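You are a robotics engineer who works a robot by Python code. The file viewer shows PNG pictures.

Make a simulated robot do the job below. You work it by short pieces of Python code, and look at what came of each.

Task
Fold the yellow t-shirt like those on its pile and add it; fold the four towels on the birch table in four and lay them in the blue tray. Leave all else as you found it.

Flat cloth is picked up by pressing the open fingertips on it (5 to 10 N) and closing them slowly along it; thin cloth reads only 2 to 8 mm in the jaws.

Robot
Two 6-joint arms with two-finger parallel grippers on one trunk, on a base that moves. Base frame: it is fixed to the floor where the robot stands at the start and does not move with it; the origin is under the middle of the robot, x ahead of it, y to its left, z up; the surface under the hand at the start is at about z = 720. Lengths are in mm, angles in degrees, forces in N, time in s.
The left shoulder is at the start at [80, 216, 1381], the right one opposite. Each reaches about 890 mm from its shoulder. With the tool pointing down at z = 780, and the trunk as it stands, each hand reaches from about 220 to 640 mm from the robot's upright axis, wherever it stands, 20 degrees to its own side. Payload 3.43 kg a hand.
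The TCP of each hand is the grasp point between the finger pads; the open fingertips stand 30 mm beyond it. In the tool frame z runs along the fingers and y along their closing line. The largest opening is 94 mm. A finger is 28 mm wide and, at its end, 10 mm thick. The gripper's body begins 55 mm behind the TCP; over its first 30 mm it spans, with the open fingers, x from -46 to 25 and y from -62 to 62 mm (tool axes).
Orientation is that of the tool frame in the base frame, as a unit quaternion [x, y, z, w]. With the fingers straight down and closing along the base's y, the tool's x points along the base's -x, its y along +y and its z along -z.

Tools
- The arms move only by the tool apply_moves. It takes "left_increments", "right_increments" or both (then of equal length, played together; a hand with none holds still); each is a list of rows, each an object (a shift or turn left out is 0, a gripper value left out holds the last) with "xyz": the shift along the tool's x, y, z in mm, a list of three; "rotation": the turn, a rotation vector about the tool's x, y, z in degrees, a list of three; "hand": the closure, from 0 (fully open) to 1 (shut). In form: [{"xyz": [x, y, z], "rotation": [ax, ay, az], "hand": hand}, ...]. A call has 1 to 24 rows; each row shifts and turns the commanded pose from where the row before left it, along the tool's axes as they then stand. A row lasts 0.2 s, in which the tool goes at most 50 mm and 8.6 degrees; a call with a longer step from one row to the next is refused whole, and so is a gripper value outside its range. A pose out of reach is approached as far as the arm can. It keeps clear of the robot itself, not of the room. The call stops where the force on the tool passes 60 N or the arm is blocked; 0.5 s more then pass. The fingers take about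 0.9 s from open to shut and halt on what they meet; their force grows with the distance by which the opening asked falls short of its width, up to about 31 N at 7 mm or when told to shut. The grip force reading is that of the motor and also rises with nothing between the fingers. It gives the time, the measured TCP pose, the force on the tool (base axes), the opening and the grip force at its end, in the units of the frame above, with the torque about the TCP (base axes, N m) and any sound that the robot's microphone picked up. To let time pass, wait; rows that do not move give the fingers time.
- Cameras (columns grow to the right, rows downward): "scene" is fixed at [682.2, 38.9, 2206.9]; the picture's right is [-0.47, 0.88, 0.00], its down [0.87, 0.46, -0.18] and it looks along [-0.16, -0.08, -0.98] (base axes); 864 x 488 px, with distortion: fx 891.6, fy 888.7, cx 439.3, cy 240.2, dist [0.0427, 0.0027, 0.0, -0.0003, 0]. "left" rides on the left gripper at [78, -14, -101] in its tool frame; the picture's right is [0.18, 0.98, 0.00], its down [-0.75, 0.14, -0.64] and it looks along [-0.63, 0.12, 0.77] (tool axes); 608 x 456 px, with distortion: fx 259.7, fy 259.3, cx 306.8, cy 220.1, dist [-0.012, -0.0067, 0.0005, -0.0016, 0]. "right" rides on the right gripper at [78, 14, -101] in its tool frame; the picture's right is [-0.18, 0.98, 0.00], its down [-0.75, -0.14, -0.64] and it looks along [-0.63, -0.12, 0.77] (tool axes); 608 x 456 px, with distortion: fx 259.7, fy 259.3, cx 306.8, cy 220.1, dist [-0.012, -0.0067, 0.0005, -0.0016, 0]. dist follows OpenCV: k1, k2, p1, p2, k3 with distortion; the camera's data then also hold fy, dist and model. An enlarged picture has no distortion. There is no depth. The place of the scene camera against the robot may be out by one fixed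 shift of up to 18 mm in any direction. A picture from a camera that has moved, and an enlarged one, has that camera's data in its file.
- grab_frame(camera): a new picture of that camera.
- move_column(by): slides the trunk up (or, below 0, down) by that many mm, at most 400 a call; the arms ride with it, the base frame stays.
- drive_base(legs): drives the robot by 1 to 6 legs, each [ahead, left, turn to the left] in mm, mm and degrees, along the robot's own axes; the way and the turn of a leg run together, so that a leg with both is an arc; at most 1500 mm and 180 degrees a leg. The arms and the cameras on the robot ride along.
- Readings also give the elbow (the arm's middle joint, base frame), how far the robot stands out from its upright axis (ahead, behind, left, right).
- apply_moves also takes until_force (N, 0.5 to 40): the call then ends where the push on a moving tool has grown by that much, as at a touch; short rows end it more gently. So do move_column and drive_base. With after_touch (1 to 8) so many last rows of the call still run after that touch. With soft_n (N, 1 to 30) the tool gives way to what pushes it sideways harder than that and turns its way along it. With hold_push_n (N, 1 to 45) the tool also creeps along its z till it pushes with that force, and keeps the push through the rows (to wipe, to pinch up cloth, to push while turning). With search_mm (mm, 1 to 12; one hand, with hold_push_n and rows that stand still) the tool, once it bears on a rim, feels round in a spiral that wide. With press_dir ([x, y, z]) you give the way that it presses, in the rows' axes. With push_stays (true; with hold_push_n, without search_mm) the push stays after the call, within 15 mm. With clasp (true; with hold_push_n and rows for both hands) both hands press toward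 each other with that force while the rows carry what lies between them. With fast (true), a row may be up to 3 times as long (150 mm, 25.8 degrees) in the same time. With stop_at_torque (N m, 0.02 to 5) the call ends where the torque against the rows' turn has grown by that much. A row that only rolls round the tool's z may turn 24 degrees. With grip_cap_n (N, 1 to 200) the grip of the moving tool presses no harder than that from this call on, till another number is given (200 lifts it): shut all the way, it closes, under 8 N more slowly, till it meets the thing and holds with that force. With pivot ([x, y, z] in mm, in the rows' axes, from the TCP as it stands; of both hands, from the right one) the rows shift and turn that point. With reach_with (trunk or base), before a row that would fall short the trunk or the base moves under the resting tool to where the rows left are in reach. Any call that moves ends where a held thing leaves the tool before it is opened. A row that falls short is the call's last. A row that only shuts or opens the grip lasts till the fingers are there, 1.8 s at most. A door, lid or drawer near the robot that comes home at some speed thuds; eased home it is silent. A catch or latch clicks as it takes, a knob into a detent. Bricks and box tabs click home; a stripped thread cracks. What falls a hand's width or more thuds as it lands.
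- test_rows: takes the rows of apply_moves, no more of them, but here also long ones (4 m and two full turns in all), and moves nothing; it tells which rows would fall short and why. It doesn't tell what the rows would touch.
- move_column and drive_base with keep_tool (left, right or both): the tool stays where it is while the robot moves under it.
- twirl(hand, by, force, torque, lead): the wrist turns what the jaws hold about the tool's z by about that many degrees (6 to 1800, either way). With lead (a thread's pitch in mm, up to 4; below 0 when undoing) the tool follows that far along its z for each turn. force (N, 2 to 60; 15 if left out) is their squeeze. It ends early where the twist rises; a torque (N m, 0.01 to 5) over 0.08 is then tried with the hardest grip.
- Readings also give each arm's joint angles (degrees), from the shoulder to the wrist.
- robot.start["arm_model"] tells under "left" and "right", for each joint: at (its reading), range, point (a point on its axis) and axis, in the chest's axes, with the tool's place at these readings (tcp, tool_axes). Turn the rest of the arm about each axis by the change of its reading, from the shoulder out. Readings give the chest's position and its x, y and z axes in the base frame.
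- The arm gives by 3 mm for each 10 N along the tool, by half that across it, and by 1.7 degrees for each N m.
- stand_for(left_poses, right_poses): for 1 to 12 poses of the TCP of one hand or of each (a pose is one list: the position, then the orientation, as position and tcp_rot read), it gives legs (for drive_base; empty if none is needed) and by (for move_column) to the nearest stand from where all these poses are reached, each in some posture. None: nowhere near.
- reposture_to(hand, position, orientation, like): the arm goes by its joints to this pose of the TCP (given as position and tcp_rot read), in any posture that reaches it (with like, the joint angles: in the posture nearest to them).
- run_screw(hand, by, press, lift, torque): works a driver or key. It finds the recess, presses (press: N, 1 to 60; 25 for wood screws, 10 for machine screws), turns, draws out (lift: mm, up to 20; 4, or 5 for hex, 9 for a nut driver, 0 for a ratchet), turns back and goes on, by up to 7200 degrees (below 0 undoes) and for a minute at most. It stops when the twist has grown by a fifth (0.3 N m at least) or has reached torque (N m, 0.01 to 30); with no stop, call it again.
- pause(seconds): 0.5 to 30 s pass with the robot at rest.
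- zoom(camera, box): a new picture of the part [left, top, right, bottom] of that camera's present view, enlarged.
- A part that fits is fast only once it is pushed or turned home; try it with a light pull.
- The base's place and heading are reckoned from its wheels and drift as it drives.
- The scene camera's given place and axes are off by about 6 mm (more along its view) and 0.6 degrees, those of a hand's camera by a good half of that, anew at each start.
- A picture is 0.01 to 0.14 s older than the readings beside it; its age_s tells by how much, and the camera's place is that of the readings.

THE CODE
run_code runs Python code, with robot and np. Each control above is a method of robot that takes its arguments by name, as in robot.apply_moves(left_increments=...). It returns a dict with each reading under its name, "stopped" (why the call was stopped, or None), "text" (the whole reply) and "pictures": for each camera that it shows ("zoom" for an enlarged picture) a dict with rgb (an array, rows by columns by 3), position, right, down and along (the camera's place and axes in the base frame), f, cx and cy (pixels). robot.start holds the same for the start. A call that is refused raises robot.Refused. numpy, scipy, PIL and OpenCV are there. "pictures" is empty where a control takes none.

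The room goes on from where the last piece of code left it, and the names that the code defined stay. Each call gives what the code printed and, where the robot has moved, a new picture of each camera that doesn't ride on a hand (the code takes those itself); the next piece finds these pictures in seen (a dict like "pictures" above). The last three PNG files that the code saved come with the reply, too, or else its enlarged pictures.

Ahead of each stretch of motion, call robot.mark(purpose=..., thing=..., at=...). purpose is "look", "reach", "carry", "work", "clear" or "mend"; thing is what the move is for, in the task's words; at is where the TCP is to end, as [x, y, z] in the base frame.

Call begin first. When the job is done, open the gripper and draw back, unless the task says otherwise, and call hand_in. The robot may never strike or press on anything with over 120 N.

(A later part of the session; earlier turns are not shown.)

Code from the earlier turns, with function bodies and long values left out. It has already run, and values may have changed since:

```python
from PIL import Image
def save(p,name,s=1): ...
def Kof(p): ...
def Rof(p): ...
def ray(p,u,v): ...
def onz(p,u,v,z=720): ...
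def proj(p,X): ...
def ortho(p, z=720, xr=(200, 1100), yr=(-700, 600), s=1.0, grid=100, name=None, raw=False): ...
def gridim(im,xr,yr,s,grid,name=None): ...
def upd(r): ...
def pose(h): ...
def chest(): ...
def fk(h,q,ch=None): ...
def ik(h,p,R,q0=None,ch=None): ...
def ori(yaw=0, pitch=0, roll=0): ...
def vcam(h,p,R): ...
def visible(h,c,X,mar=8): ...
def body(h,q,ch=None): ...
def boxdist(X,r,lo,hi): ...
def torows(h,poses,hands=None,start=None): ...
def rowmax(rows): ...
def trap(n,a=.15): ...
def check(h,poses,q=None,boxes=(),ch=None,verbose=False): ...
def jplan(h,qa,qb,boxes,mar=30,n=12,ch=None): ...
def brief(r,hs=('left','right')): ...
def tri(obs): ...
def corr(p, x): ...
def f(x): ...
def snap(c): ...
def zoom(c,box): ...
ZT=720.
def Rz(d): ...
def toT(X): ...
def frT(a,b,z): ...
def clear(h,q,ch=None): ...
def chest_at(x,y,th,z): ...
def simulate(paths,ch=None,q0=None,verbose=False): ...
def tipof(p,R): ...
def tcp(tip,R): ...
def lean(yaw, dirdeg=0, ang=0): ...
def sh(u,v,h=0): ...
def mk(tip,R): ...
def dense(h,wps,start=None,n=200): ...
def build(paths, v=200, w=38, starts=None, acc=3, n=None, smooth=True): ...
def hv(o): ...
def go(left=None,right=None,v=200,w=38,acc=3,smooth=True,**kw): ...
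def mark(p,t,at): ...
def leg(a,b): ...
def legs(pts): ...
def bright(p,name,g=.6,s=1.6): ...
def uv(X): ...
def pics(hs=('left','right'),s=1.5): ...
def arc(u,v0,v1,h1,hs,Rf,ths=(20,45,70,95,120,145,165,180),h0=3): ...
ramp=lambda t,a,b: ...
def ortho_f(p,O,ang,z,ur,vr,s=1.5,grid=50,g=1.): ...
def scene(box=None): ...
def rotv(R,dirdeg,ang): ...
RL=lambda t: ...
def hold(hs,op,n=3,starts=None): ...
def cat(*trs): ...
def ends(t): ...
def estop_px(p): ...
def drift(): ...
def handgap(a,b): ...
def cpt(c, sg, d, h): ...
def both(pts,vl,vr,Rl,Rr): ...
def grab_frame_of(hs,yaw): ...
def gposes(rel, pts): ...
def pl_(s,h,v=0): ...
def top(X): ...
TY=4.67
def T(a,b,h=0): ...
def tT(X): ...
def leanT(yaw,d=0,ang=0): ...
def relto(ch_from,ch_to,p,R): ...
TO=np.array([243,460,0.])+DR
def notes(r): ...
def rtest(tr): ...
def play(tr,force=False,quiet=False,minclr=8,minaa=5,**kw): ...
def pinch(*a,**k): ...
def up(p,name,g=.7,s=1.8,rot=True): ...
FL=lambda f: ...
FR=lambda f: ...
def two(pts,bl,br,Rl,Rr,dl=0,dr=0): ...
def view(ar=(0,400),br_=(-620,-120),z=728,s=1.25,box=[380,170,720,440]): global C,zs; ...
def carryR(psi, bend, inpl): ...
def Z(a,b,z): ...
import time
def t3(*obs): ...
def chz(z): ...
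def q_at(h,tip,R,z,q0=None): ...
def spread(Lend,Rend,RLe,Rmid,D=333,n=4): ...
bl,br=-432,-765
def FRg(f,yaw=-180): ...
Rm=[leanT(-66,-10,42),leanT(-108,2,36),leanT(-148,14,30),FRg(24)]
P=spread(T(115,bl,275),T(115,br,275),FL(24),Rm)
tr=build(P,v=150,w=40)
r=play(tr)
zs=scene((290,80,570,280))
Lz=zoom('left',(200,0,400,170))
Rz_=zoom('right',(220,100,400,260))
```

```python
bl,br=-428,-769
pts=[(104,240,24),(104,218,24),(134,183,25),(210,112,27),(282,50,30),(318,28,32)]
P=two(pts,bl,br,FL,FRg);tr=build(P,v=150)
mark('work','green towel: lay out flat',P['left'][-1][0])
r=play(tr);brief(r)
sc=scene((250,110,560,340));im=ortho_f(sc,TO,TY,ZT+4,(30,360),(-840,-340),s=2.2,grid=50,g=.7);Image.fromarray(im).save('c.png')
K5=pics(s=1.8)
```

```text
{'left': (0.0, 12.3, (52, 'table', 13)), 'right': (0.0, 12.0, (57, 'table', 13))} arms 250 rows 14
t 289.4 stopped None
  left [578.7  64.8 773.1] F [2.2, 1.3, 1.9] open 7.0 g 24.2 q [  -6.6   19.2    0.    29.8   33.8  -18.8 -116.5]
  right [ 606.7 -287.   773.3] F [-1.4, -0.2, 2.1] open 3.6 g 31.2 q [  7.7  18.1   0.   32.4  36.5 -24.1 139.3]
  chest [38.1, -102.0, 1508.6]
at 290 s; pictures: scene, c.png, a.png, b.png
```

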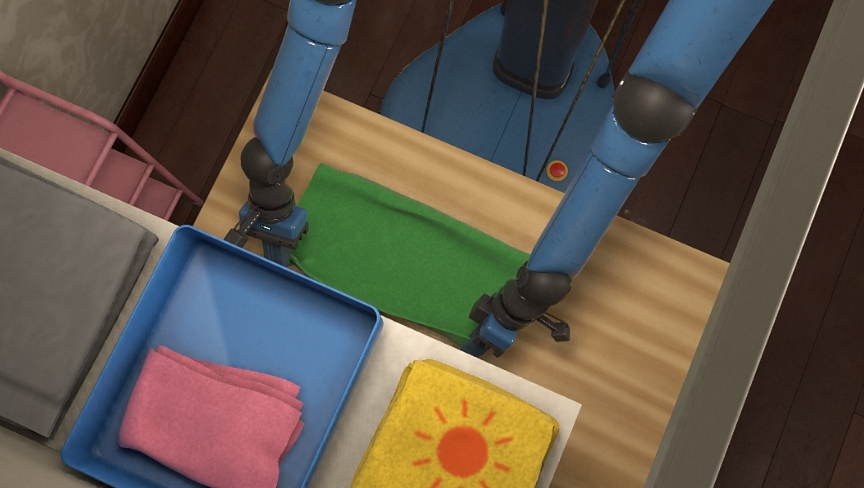

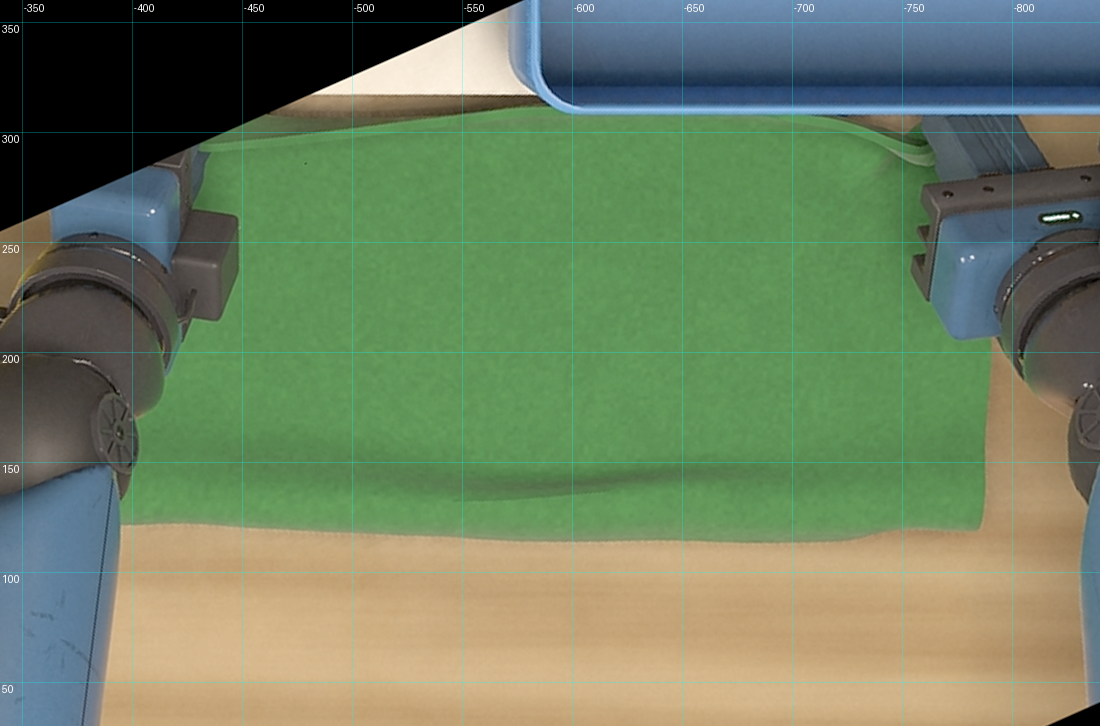

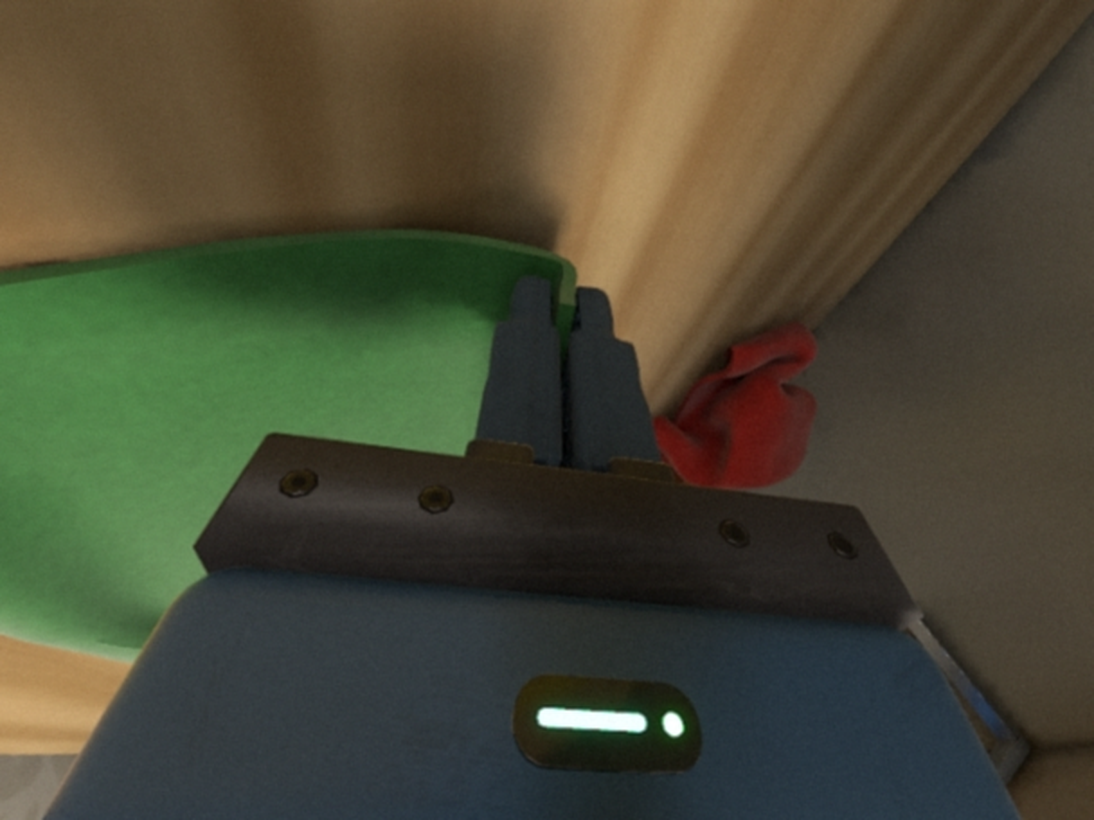

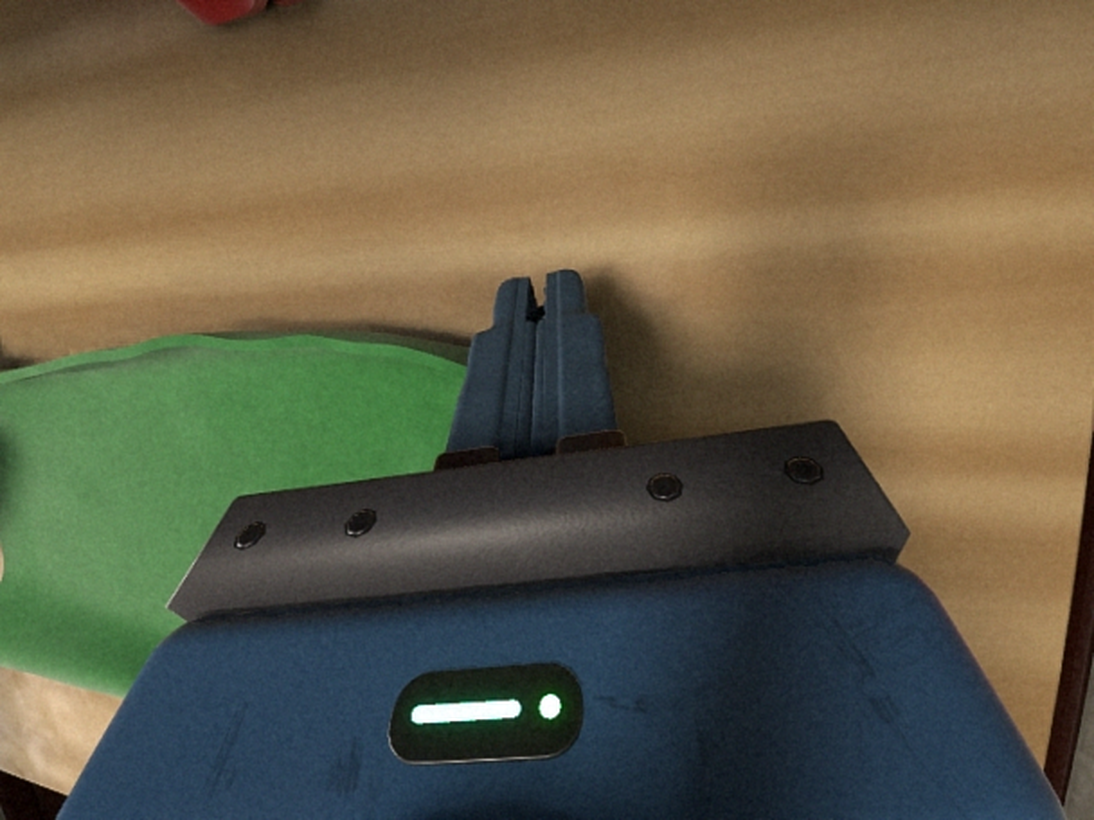

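```python
zs=scene((295,150,385,215));up(zs,'a.png',s=1.5,g=.6)
Lz=zoom('left',(0,290,130,400));up(Lz,'b.png',g=.6)
Rz_=zoom('right',(0,300,130,410));up(Rz_,'c.png',g=.6)
```

```text
at 290 s; pictures: a.png, b.png, c.png
```

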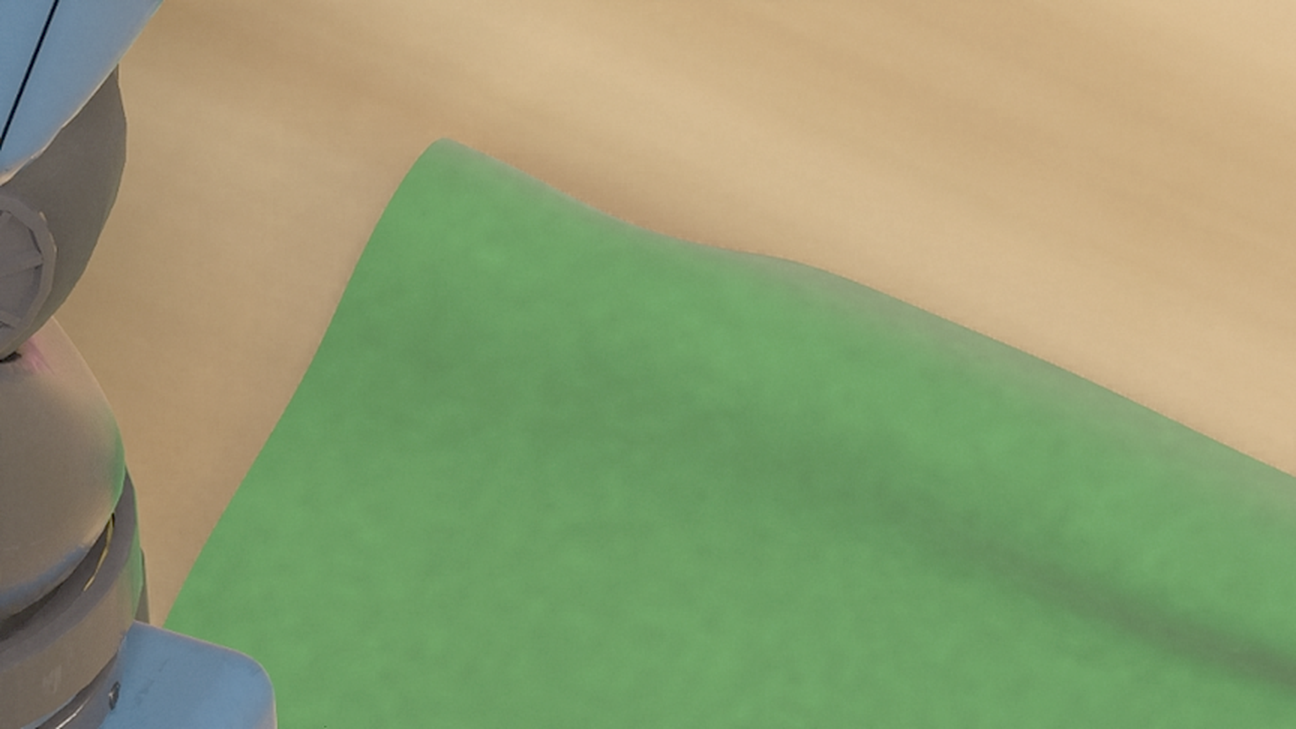

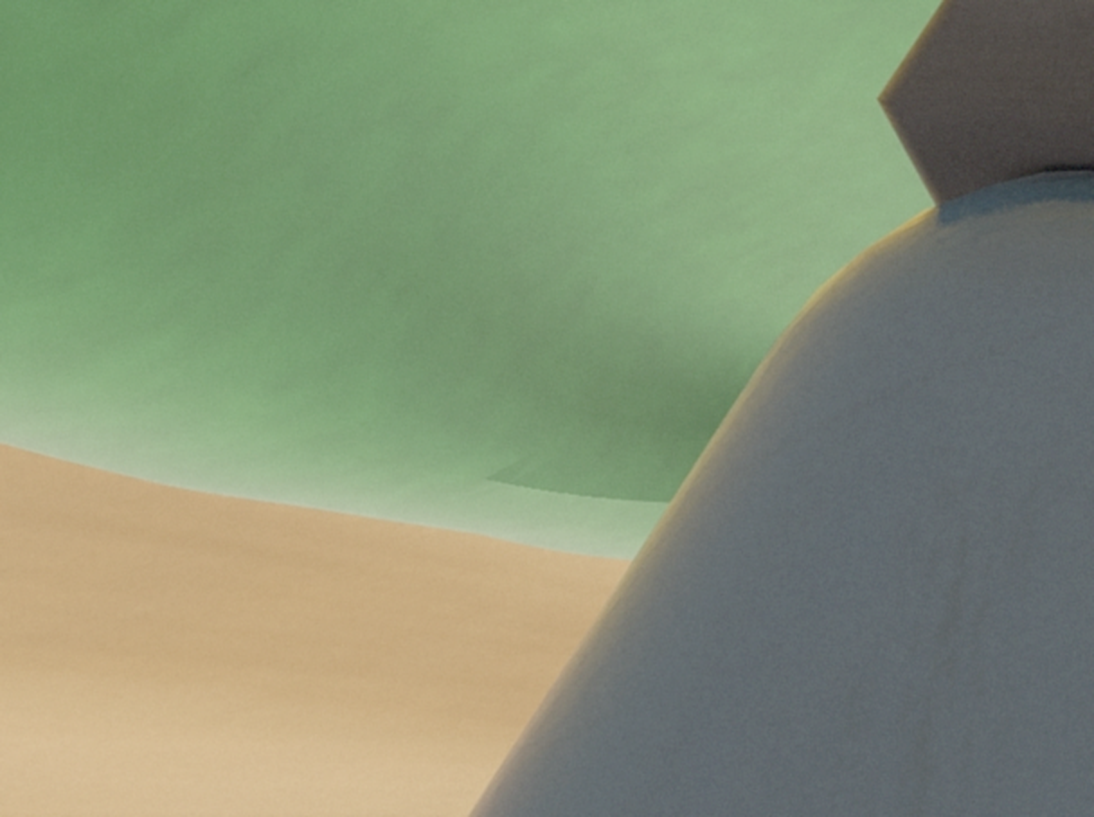

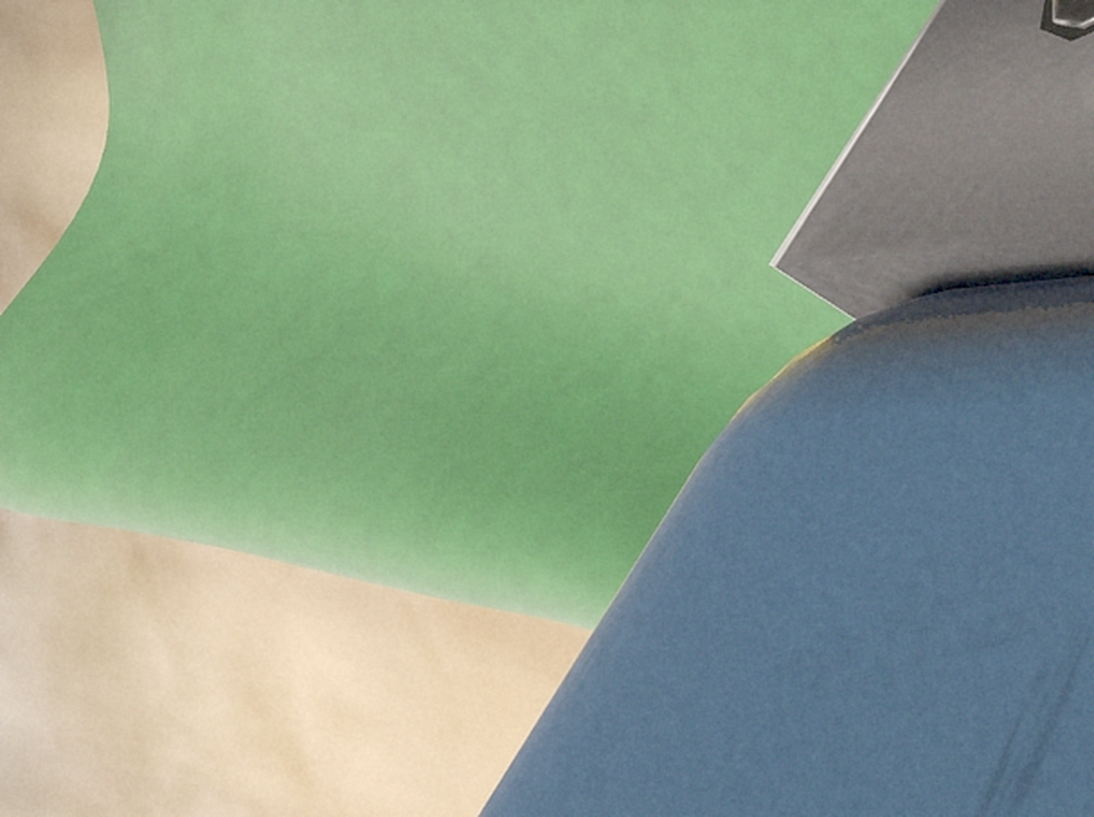

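```python
pts=[(318,75,33),(326,122,35),(348,122,36)]
P=two(pts,bl,br,FL,FRg);tr=build(P,v=120)
mark('mend','green towel: pull out the curled edge',P['left'][-1][0])
r=play(tr);brief(r)
sc=scene((250,110,560,340));im=ortho_f(sc,TO,TY,ZT+4,(30,360),(-840,-340),s=2.2,grid=50,g=.7);Image.fromarray(im).save('c.png')
K5=pics(s=1.8)
```

```text
{'left': (0.0, 10.3, (59, 'table', 0)), 'right': (0.0, 10.0, (64, 'table', 0))} arms 254 rows 7
t 291.5 stopped None
  left [606.4  67.8 865.5] F [-0.6, 1.7, 3.5] open 7.0 g 24.5 q [ -6.3   8.9   0.   63.8  17.2 -36.7 -98.5]
  right [ 635.9 -284.4  865.6] F [-0.2, -0.6, -0.2] open 3.6 g 31.1 q [  7.3   8.9   0.   64.3  22.1 -40.7 156.7]
  chest [38.3, -102.0, 1508.6]
at 292 s; pictures: scene, c.png, a.png, b.png
```

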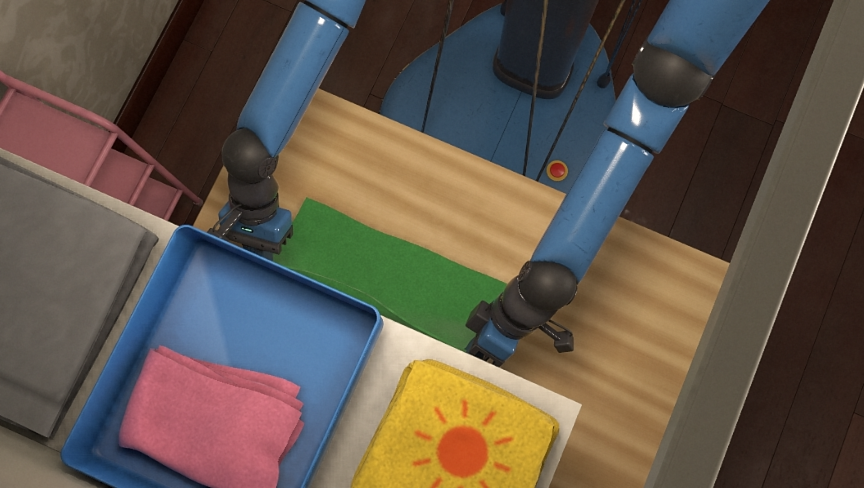

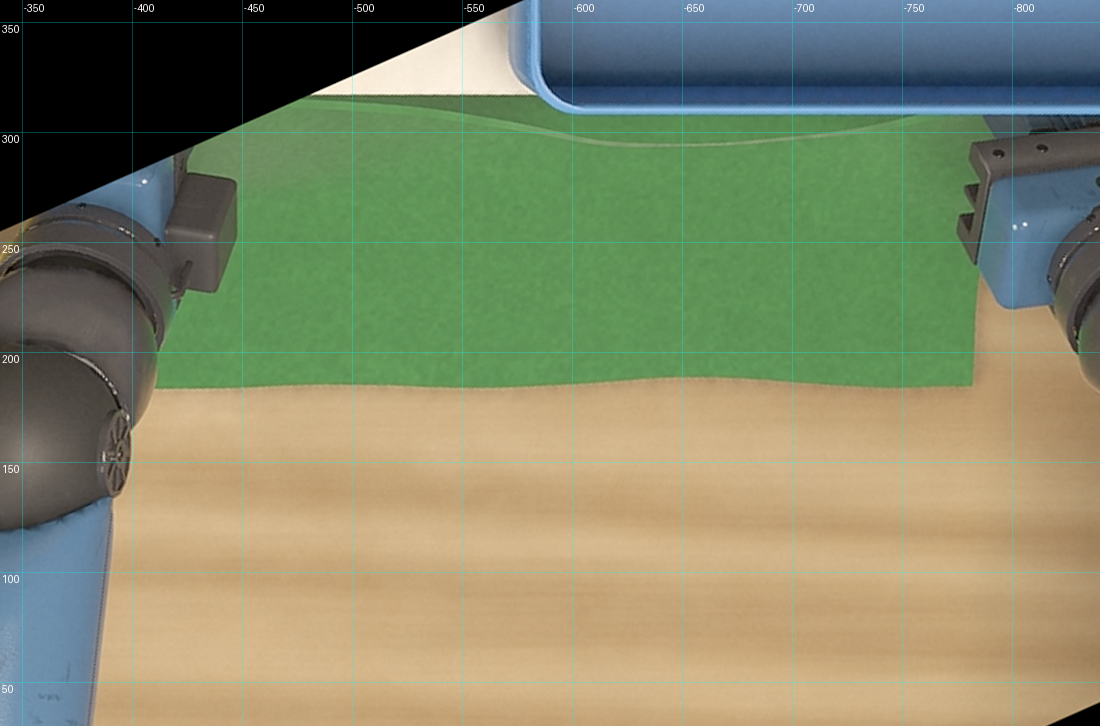

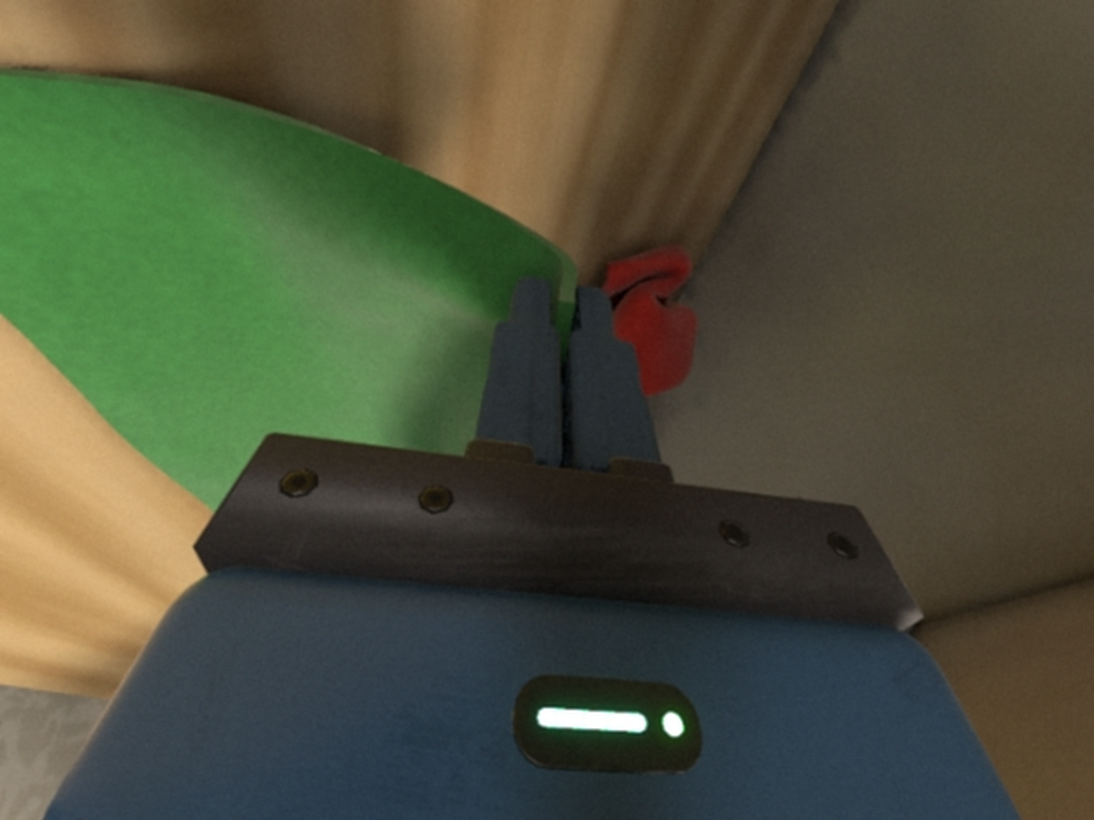

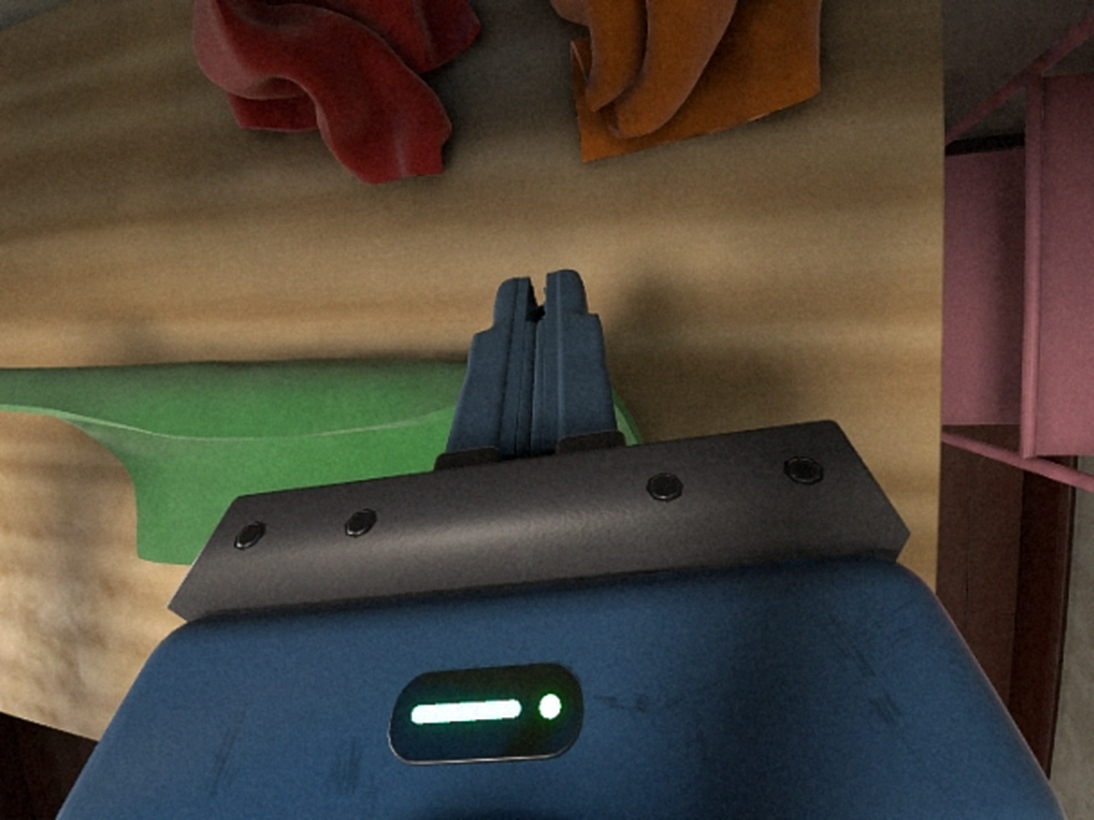

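```python
RO1=snap('right');RO1z=zoom('right',(90,0,290,130));RO2z=zoom('right',(290,0,470,120));RO1L=zoom('left',(315,125,415,230))
print(tT(onz(K5['right'],140/1.8,558/1.8,ZT+3)).round(0))
Rz_=zoom('right',(0,190,150,330));up(Rz_,'b.png',g=.6)
Lz=zoom('left',(270,120,360,200));up(Lz,'a.png',g=.5)
im=ortho_f(K5['left'],TO,TY,ZT+3,(130,360),(-560,-340),s=3,grid=50,g=.7);Image.fromarray(im).save('c.png')
```

```text
[ 190. -384.    3.]
at 292 s; pictures: b.png, a.png, c.png
```

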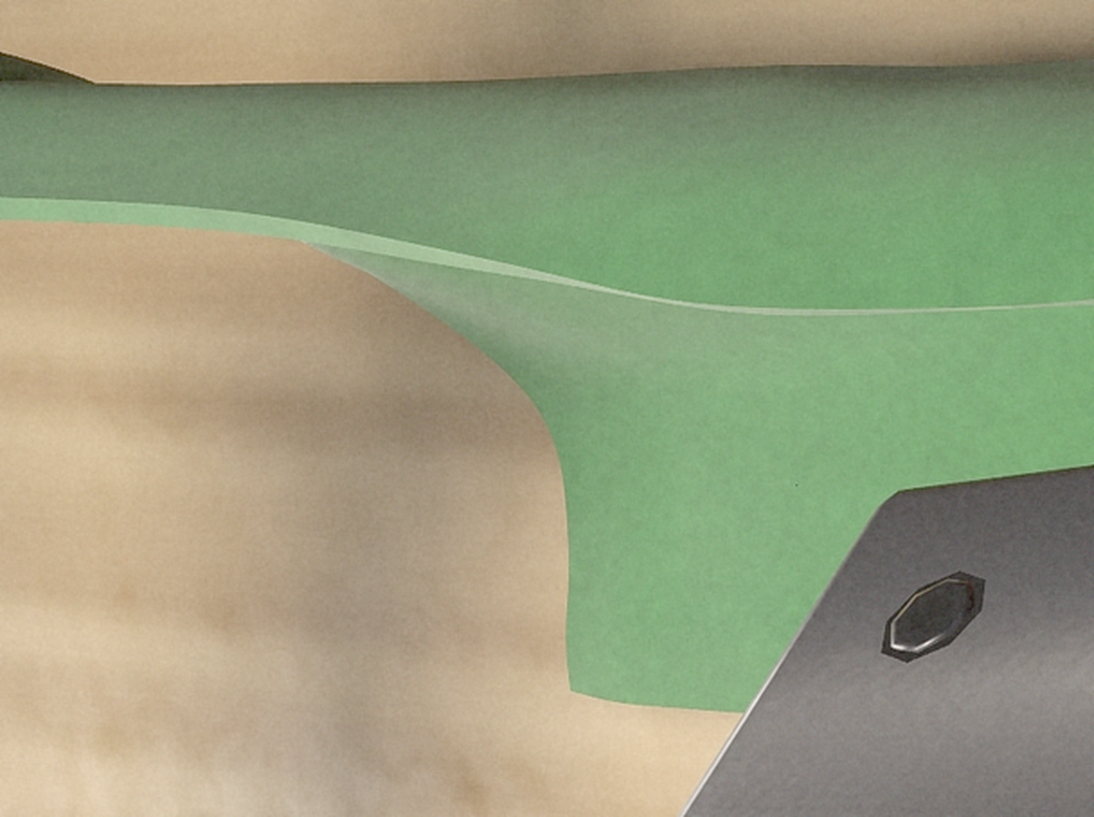

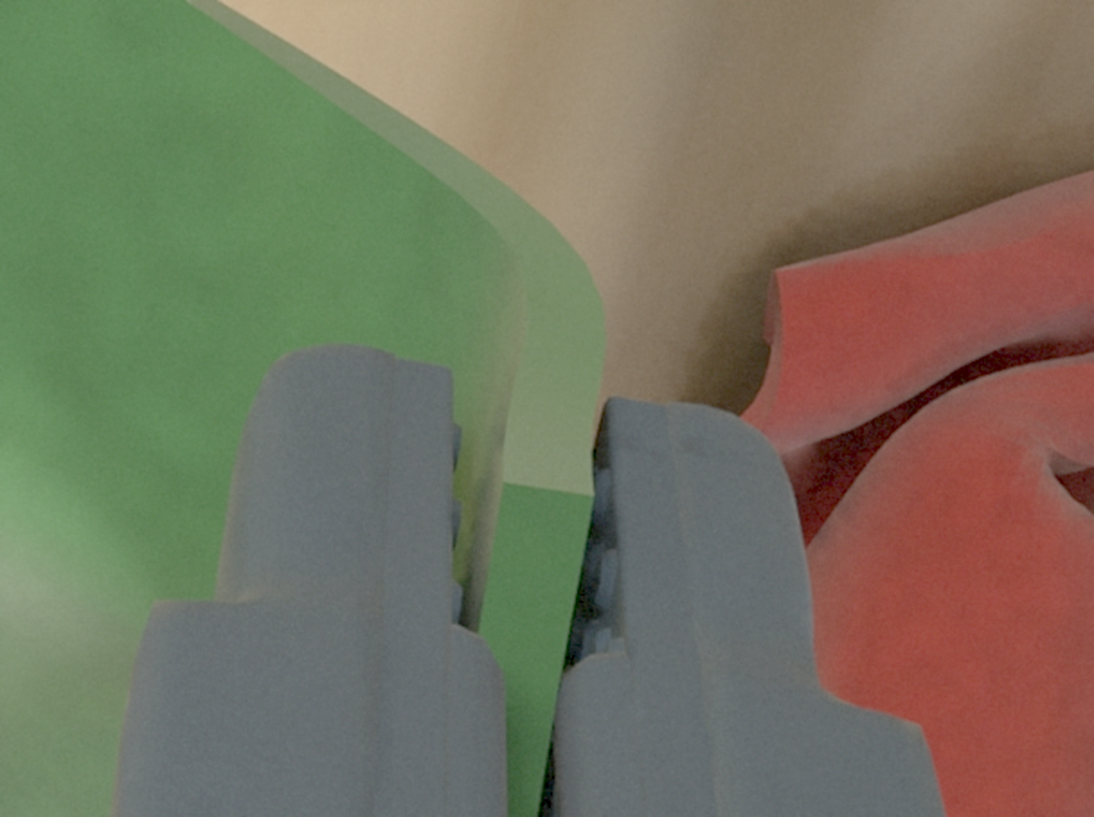

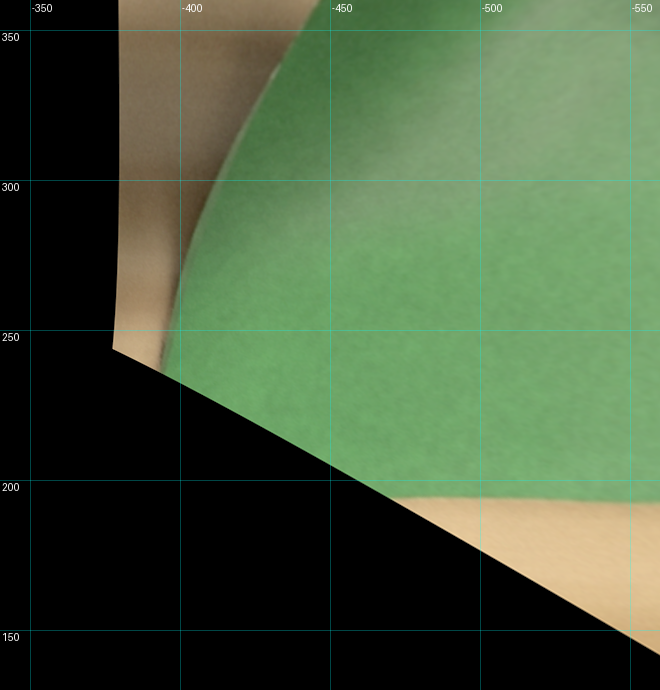

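```python
def injaw(h,p,u,v,y=0):
    P,R=pose(h);o=R.T@(np.array(p['position'])-P);d=R.T@ray(p,u,v);X=o+d*(y-o[1])/d[1];return (X-[0,0,30]).round(1)
for u,v in[(548,487),(558,300),(612,400)]:print(injaw('left',Lz,u/1.8,v/1.8),injaw('left',Lz,u/1.8,v/1.8,1),injaw('left',Lz,u/1.8,v/1.8,3.5))
P_,R_=pose('left')
for X in[(14,3.5,30),(14,-3.5,30),(14,0,10),(20,0,10),(14,0,20),(20,0,20),(25,0,15)]: print(X,(proj(Lz,P_+R_@np.array(X))[0]*1.8).round(0))
```

```text
[ 19.1   0.  -20.4] [ 15.4   1.  -13.3] [6.  3.5 4.5]
[23.2  0.  -9.1] [19.7  1.  -1.2] [11.   3.5 18.5]
[ 29.9  -0.  -32.8] [ 26.9   1.  -26.5] [ 19.2   3.5 -10.7]
(14, 3.5, 30) [581. 397.]
(14, -3.5, 30) [452. 375.]
(14, 0, 10) [526. 578.]
(20, 0, 10) [551. 466.]
(14, 0, 20) [521. 476.]
(20, 0, 20) [545. 368.]
(25, 0, 15) [570. 319.]
at 292 s; pictures: none, as the robot has not moved
```

```python
pts=[(330,96,33,6),(290,94,30,14),(250,68,27,19),(217,22,26,19)]
P={'left':[mk(T(a,bl+d+1,h),FL(f)) for a,h,f,d in pts],'right':[mk(T(a,br+d-1,h),FRg(f)) for a,h,f,d in pts]}
tr=build(P,v=130)
mark('work','green towel: first fold',P['left'][-1][0])
r=play(tr);brief(r)
sc=scene((250,150,560,350));im=ortho_f(sc,TO,TY,ZT+6,(120,360),(-840,-340),s=2.4,grid=50,g=.7);Image.fromarray(im).save('c.png')
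K6=pics(s=1.8)
```

```text
{'left': (0.0, 5.4, (56, 'table', 8)), 'right': (0.0, 5.3, (59, 'table', 8))} arms 256 rows 9
t 294.2 stopped None
  left [478.6  77.1 768.5] F [0.3, 2.2, 2.5] open 7.0 g 24.6 q [  -4.4    0.     0.    58.2   22.6  -33.3 -105.1]
  right [ 506.5 -277.7  769. ] F [0.9, -1.6, 2.4] open 3.6 g 31.1 q [  6.5  -0.6   0.   59.5  22.1 -36.1 155.7]
  chest [37.9, -101.9, 1508.6]
at 294 s; pictures: scene, c.png, a.png, b.png
```

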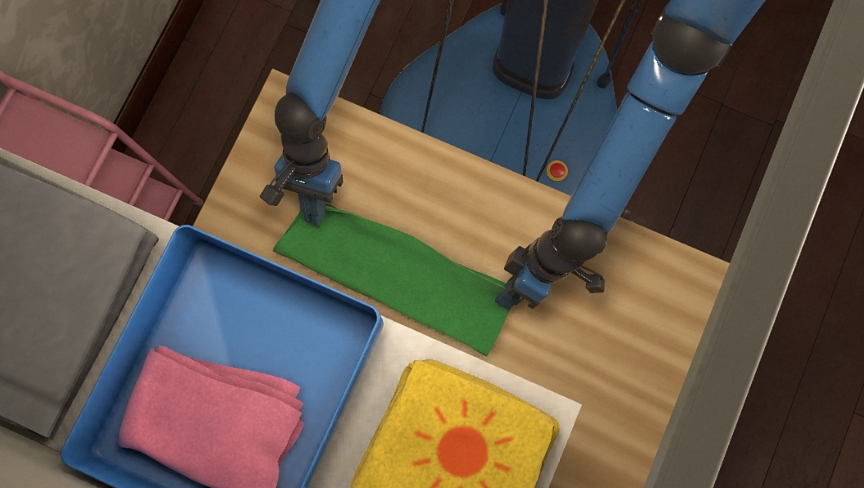

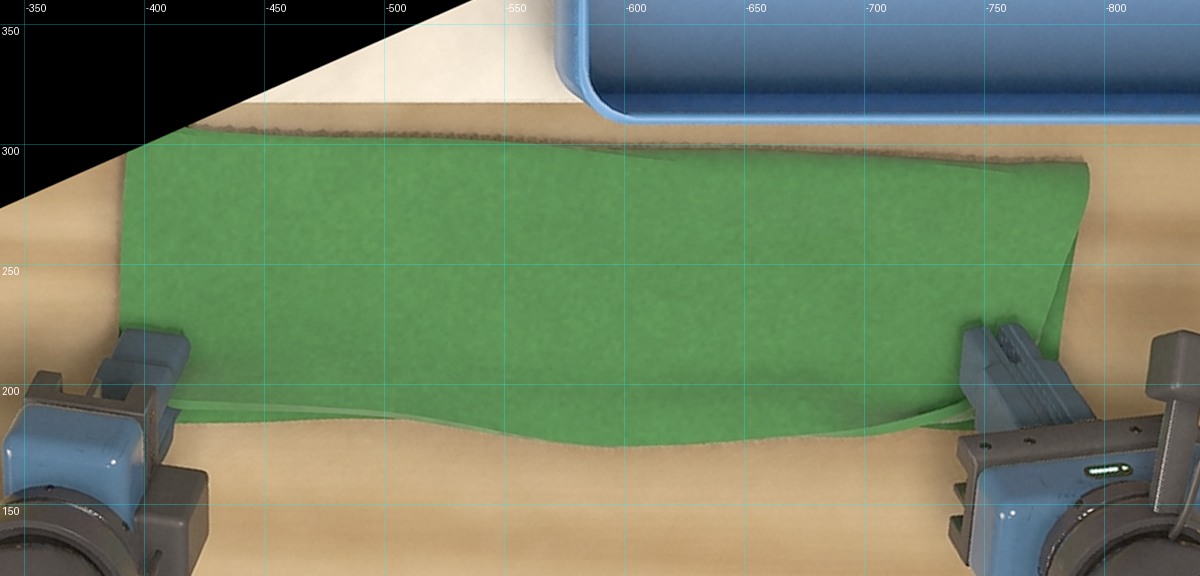

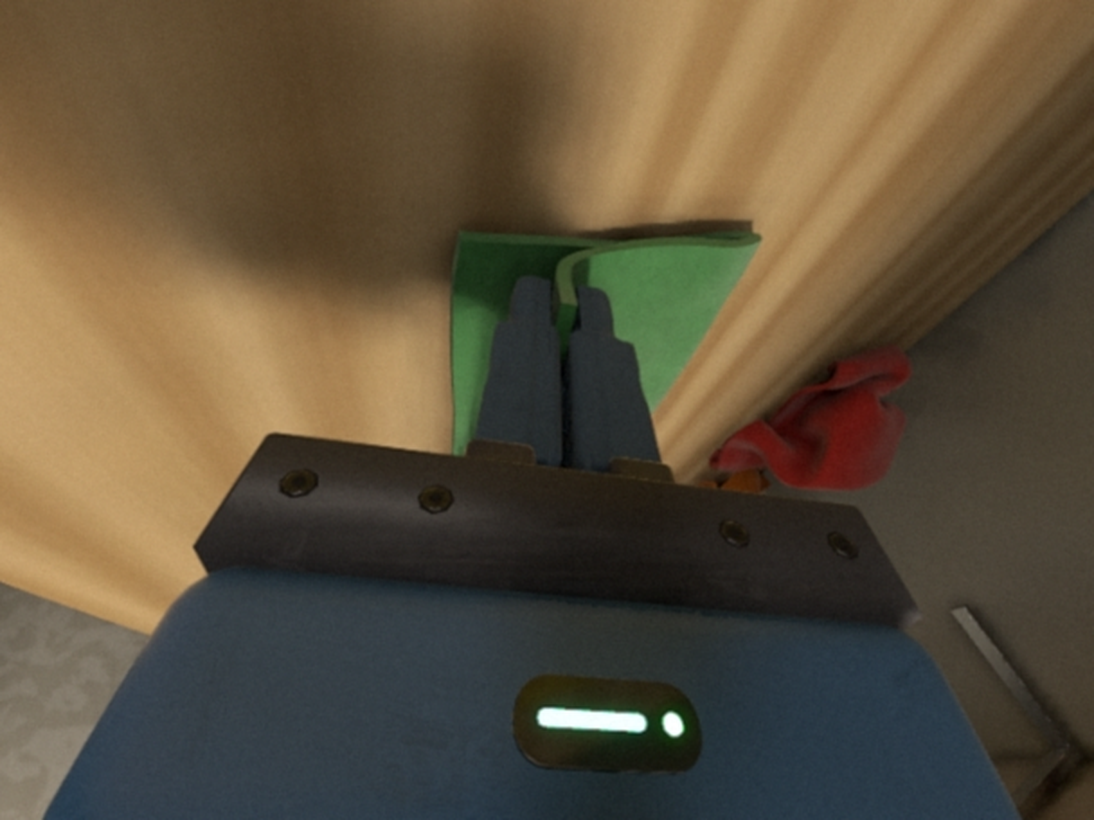

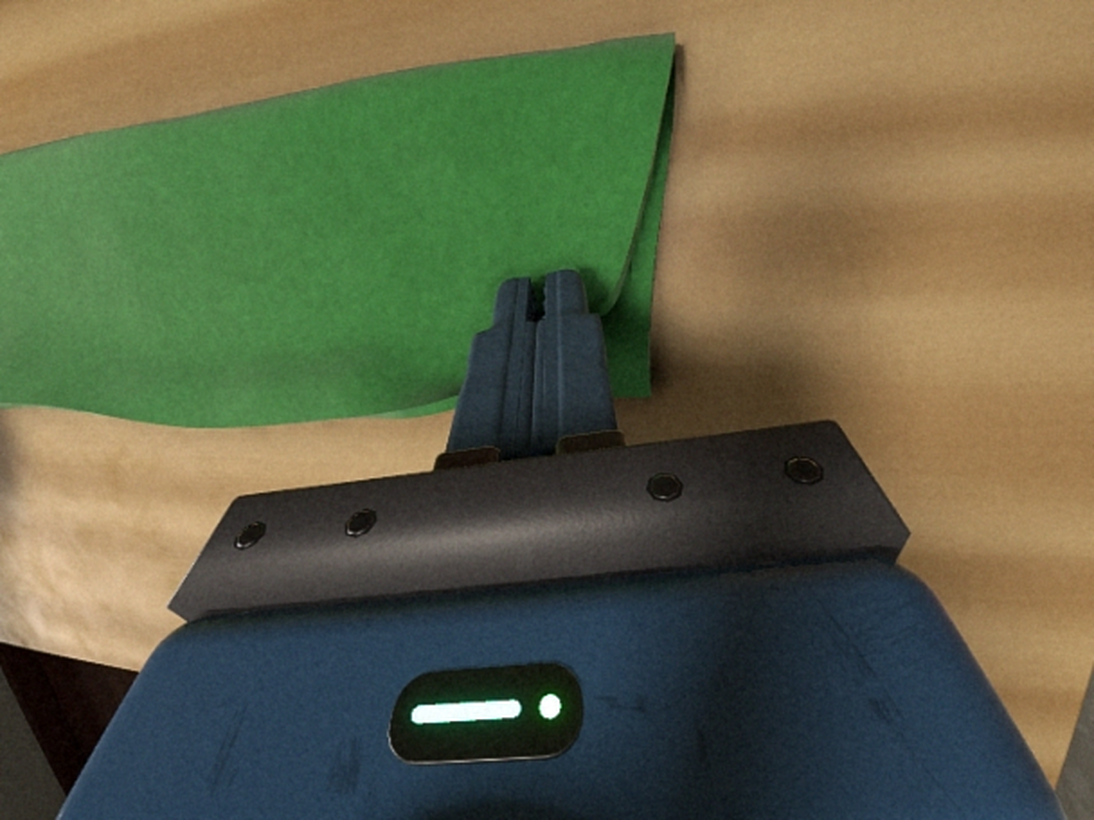

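```python
for n,p,L in(('R',K6['right'],[(650,396,3),(675,35,12),(676,45,5),(400,70,12),(200,428,10),(0,404,10)]),('L',K6['left'],[(460,233,3),(760,238,12),(752,225,3)])):
    print(n,[tT(onz(p,u/1.8,v/1.8,ZT+h)).round(0) for u,v,h in L])
Rz_=zoom('right',(280,0,440,240));up(Rz_,'b.png',g=.6)
Lz=zoom('left',(240,90,440,200));up(Lz,'a.png',g=.6)
```

```text
R [array([ 183., -781.,    3.]), array([ 293., -792.,   12.]), array([ 294., -793.,    5.]), array([ 300., -704.,   12.]), array([ 175., -574.,   10.]), array([ 190., -433.,   10.])]
L [array([ 192., -385.,    3.]), array([ 307., -394.,   12.]), array([ 310., -395.,    3.])]
at 294 s; pictures: b.png, a.png
```

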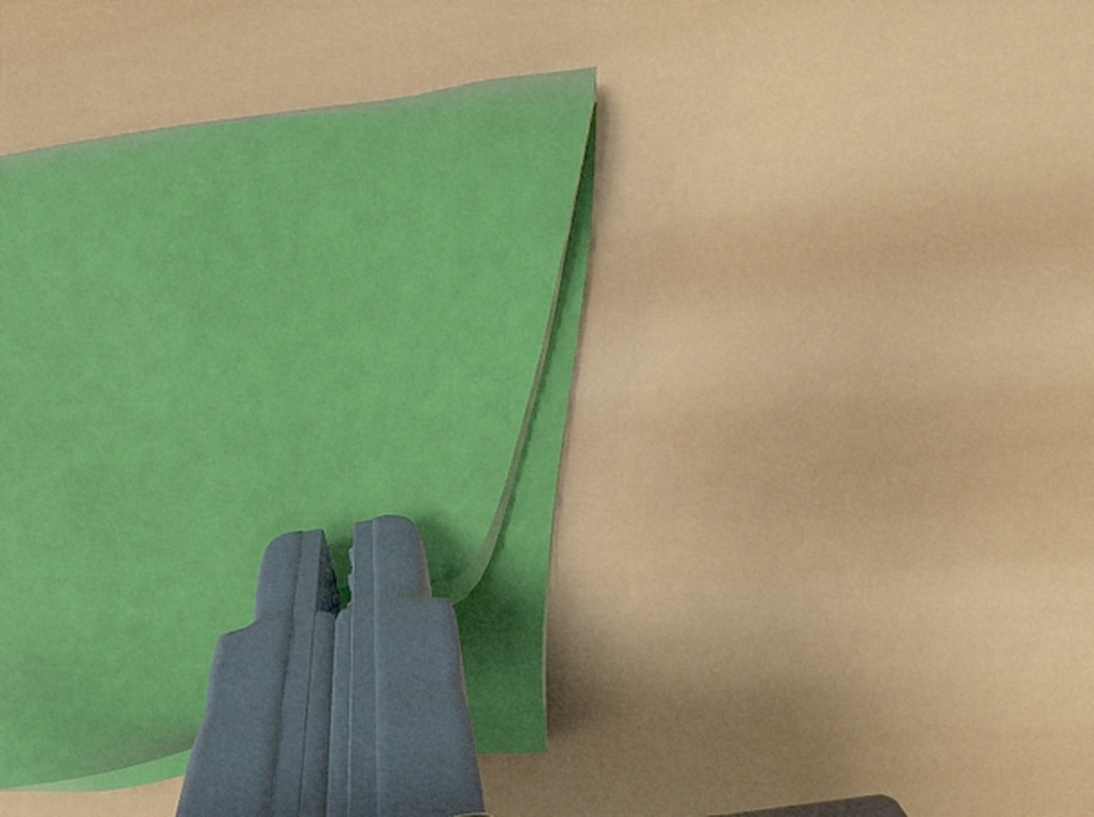

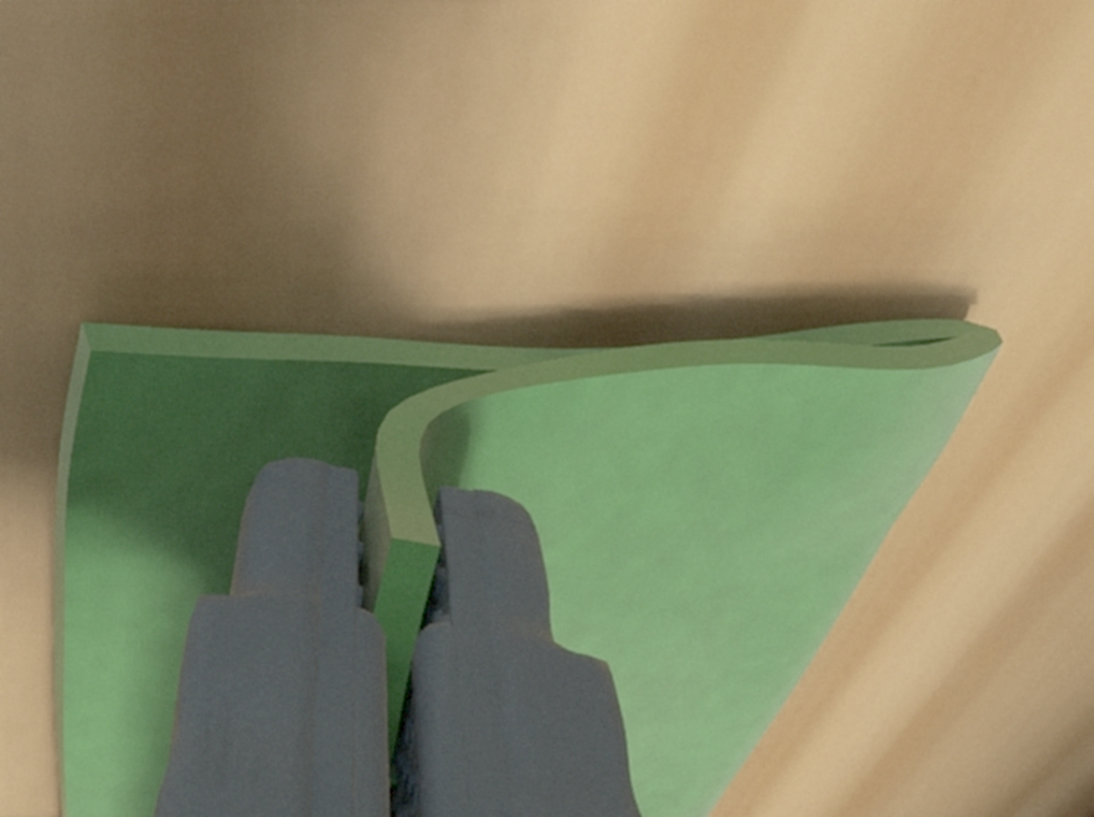

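```python
mark('clear','green towel: let go of the first fold',tcp(T(160,-385,85),FL(20)))
h0=hold(('left','right'),{'left':22,'right':24},4)
P={'left':[mk(T(190,-405,25),FL(26))+(22,),mk(T(168,-398,45),FL(24))+(22,),mk(T(160,-375,90),FL(20))+(22,)],
   'right':[mk(T(198,-762,27),FRg(26))+(24,),mk(T(176,-766,50),FRg(24,-175))+(24,),mk(T(165,-745,95),FRg(20,-160))+(24,)]}
tr=cat(h0,build(P,v=130));r=play(tr);brief(r)
sc=scene((250,150,560,380));im=ortho_f(sc,TO,TY,ZT+6,(120,360),(-840,-340),s=2.4,grid=50,g=.7);Image.fromarray(im).save('c.png')
K7=pics(s=1.8)
```

```text
{'left': (0.0, 7.2, (56, 'table', 4)), 'right': (0.0, 7.8, (60, 'table', 3))} arms 258 rows 11
t 297.2 stopped None
  left [421.6 106.4 837. ] F [1.8, 1.9, 1.6] open 22.1 g 0.0 q [   2.7  -12.8    0.    86.8   18.2  -55.8 -103.1]
  right [ 458.4 -275.3  842.5] F [-1.4, -0.9, 0.1] open 23.5 g 0.1 q [  5.9 -12.2   0.   87.9  14.4 -57.7 146.2]
  chest [37.7, -101.9, 1508.5]
at 297 s; pictures: scene, c.png, a.png, b.png
```

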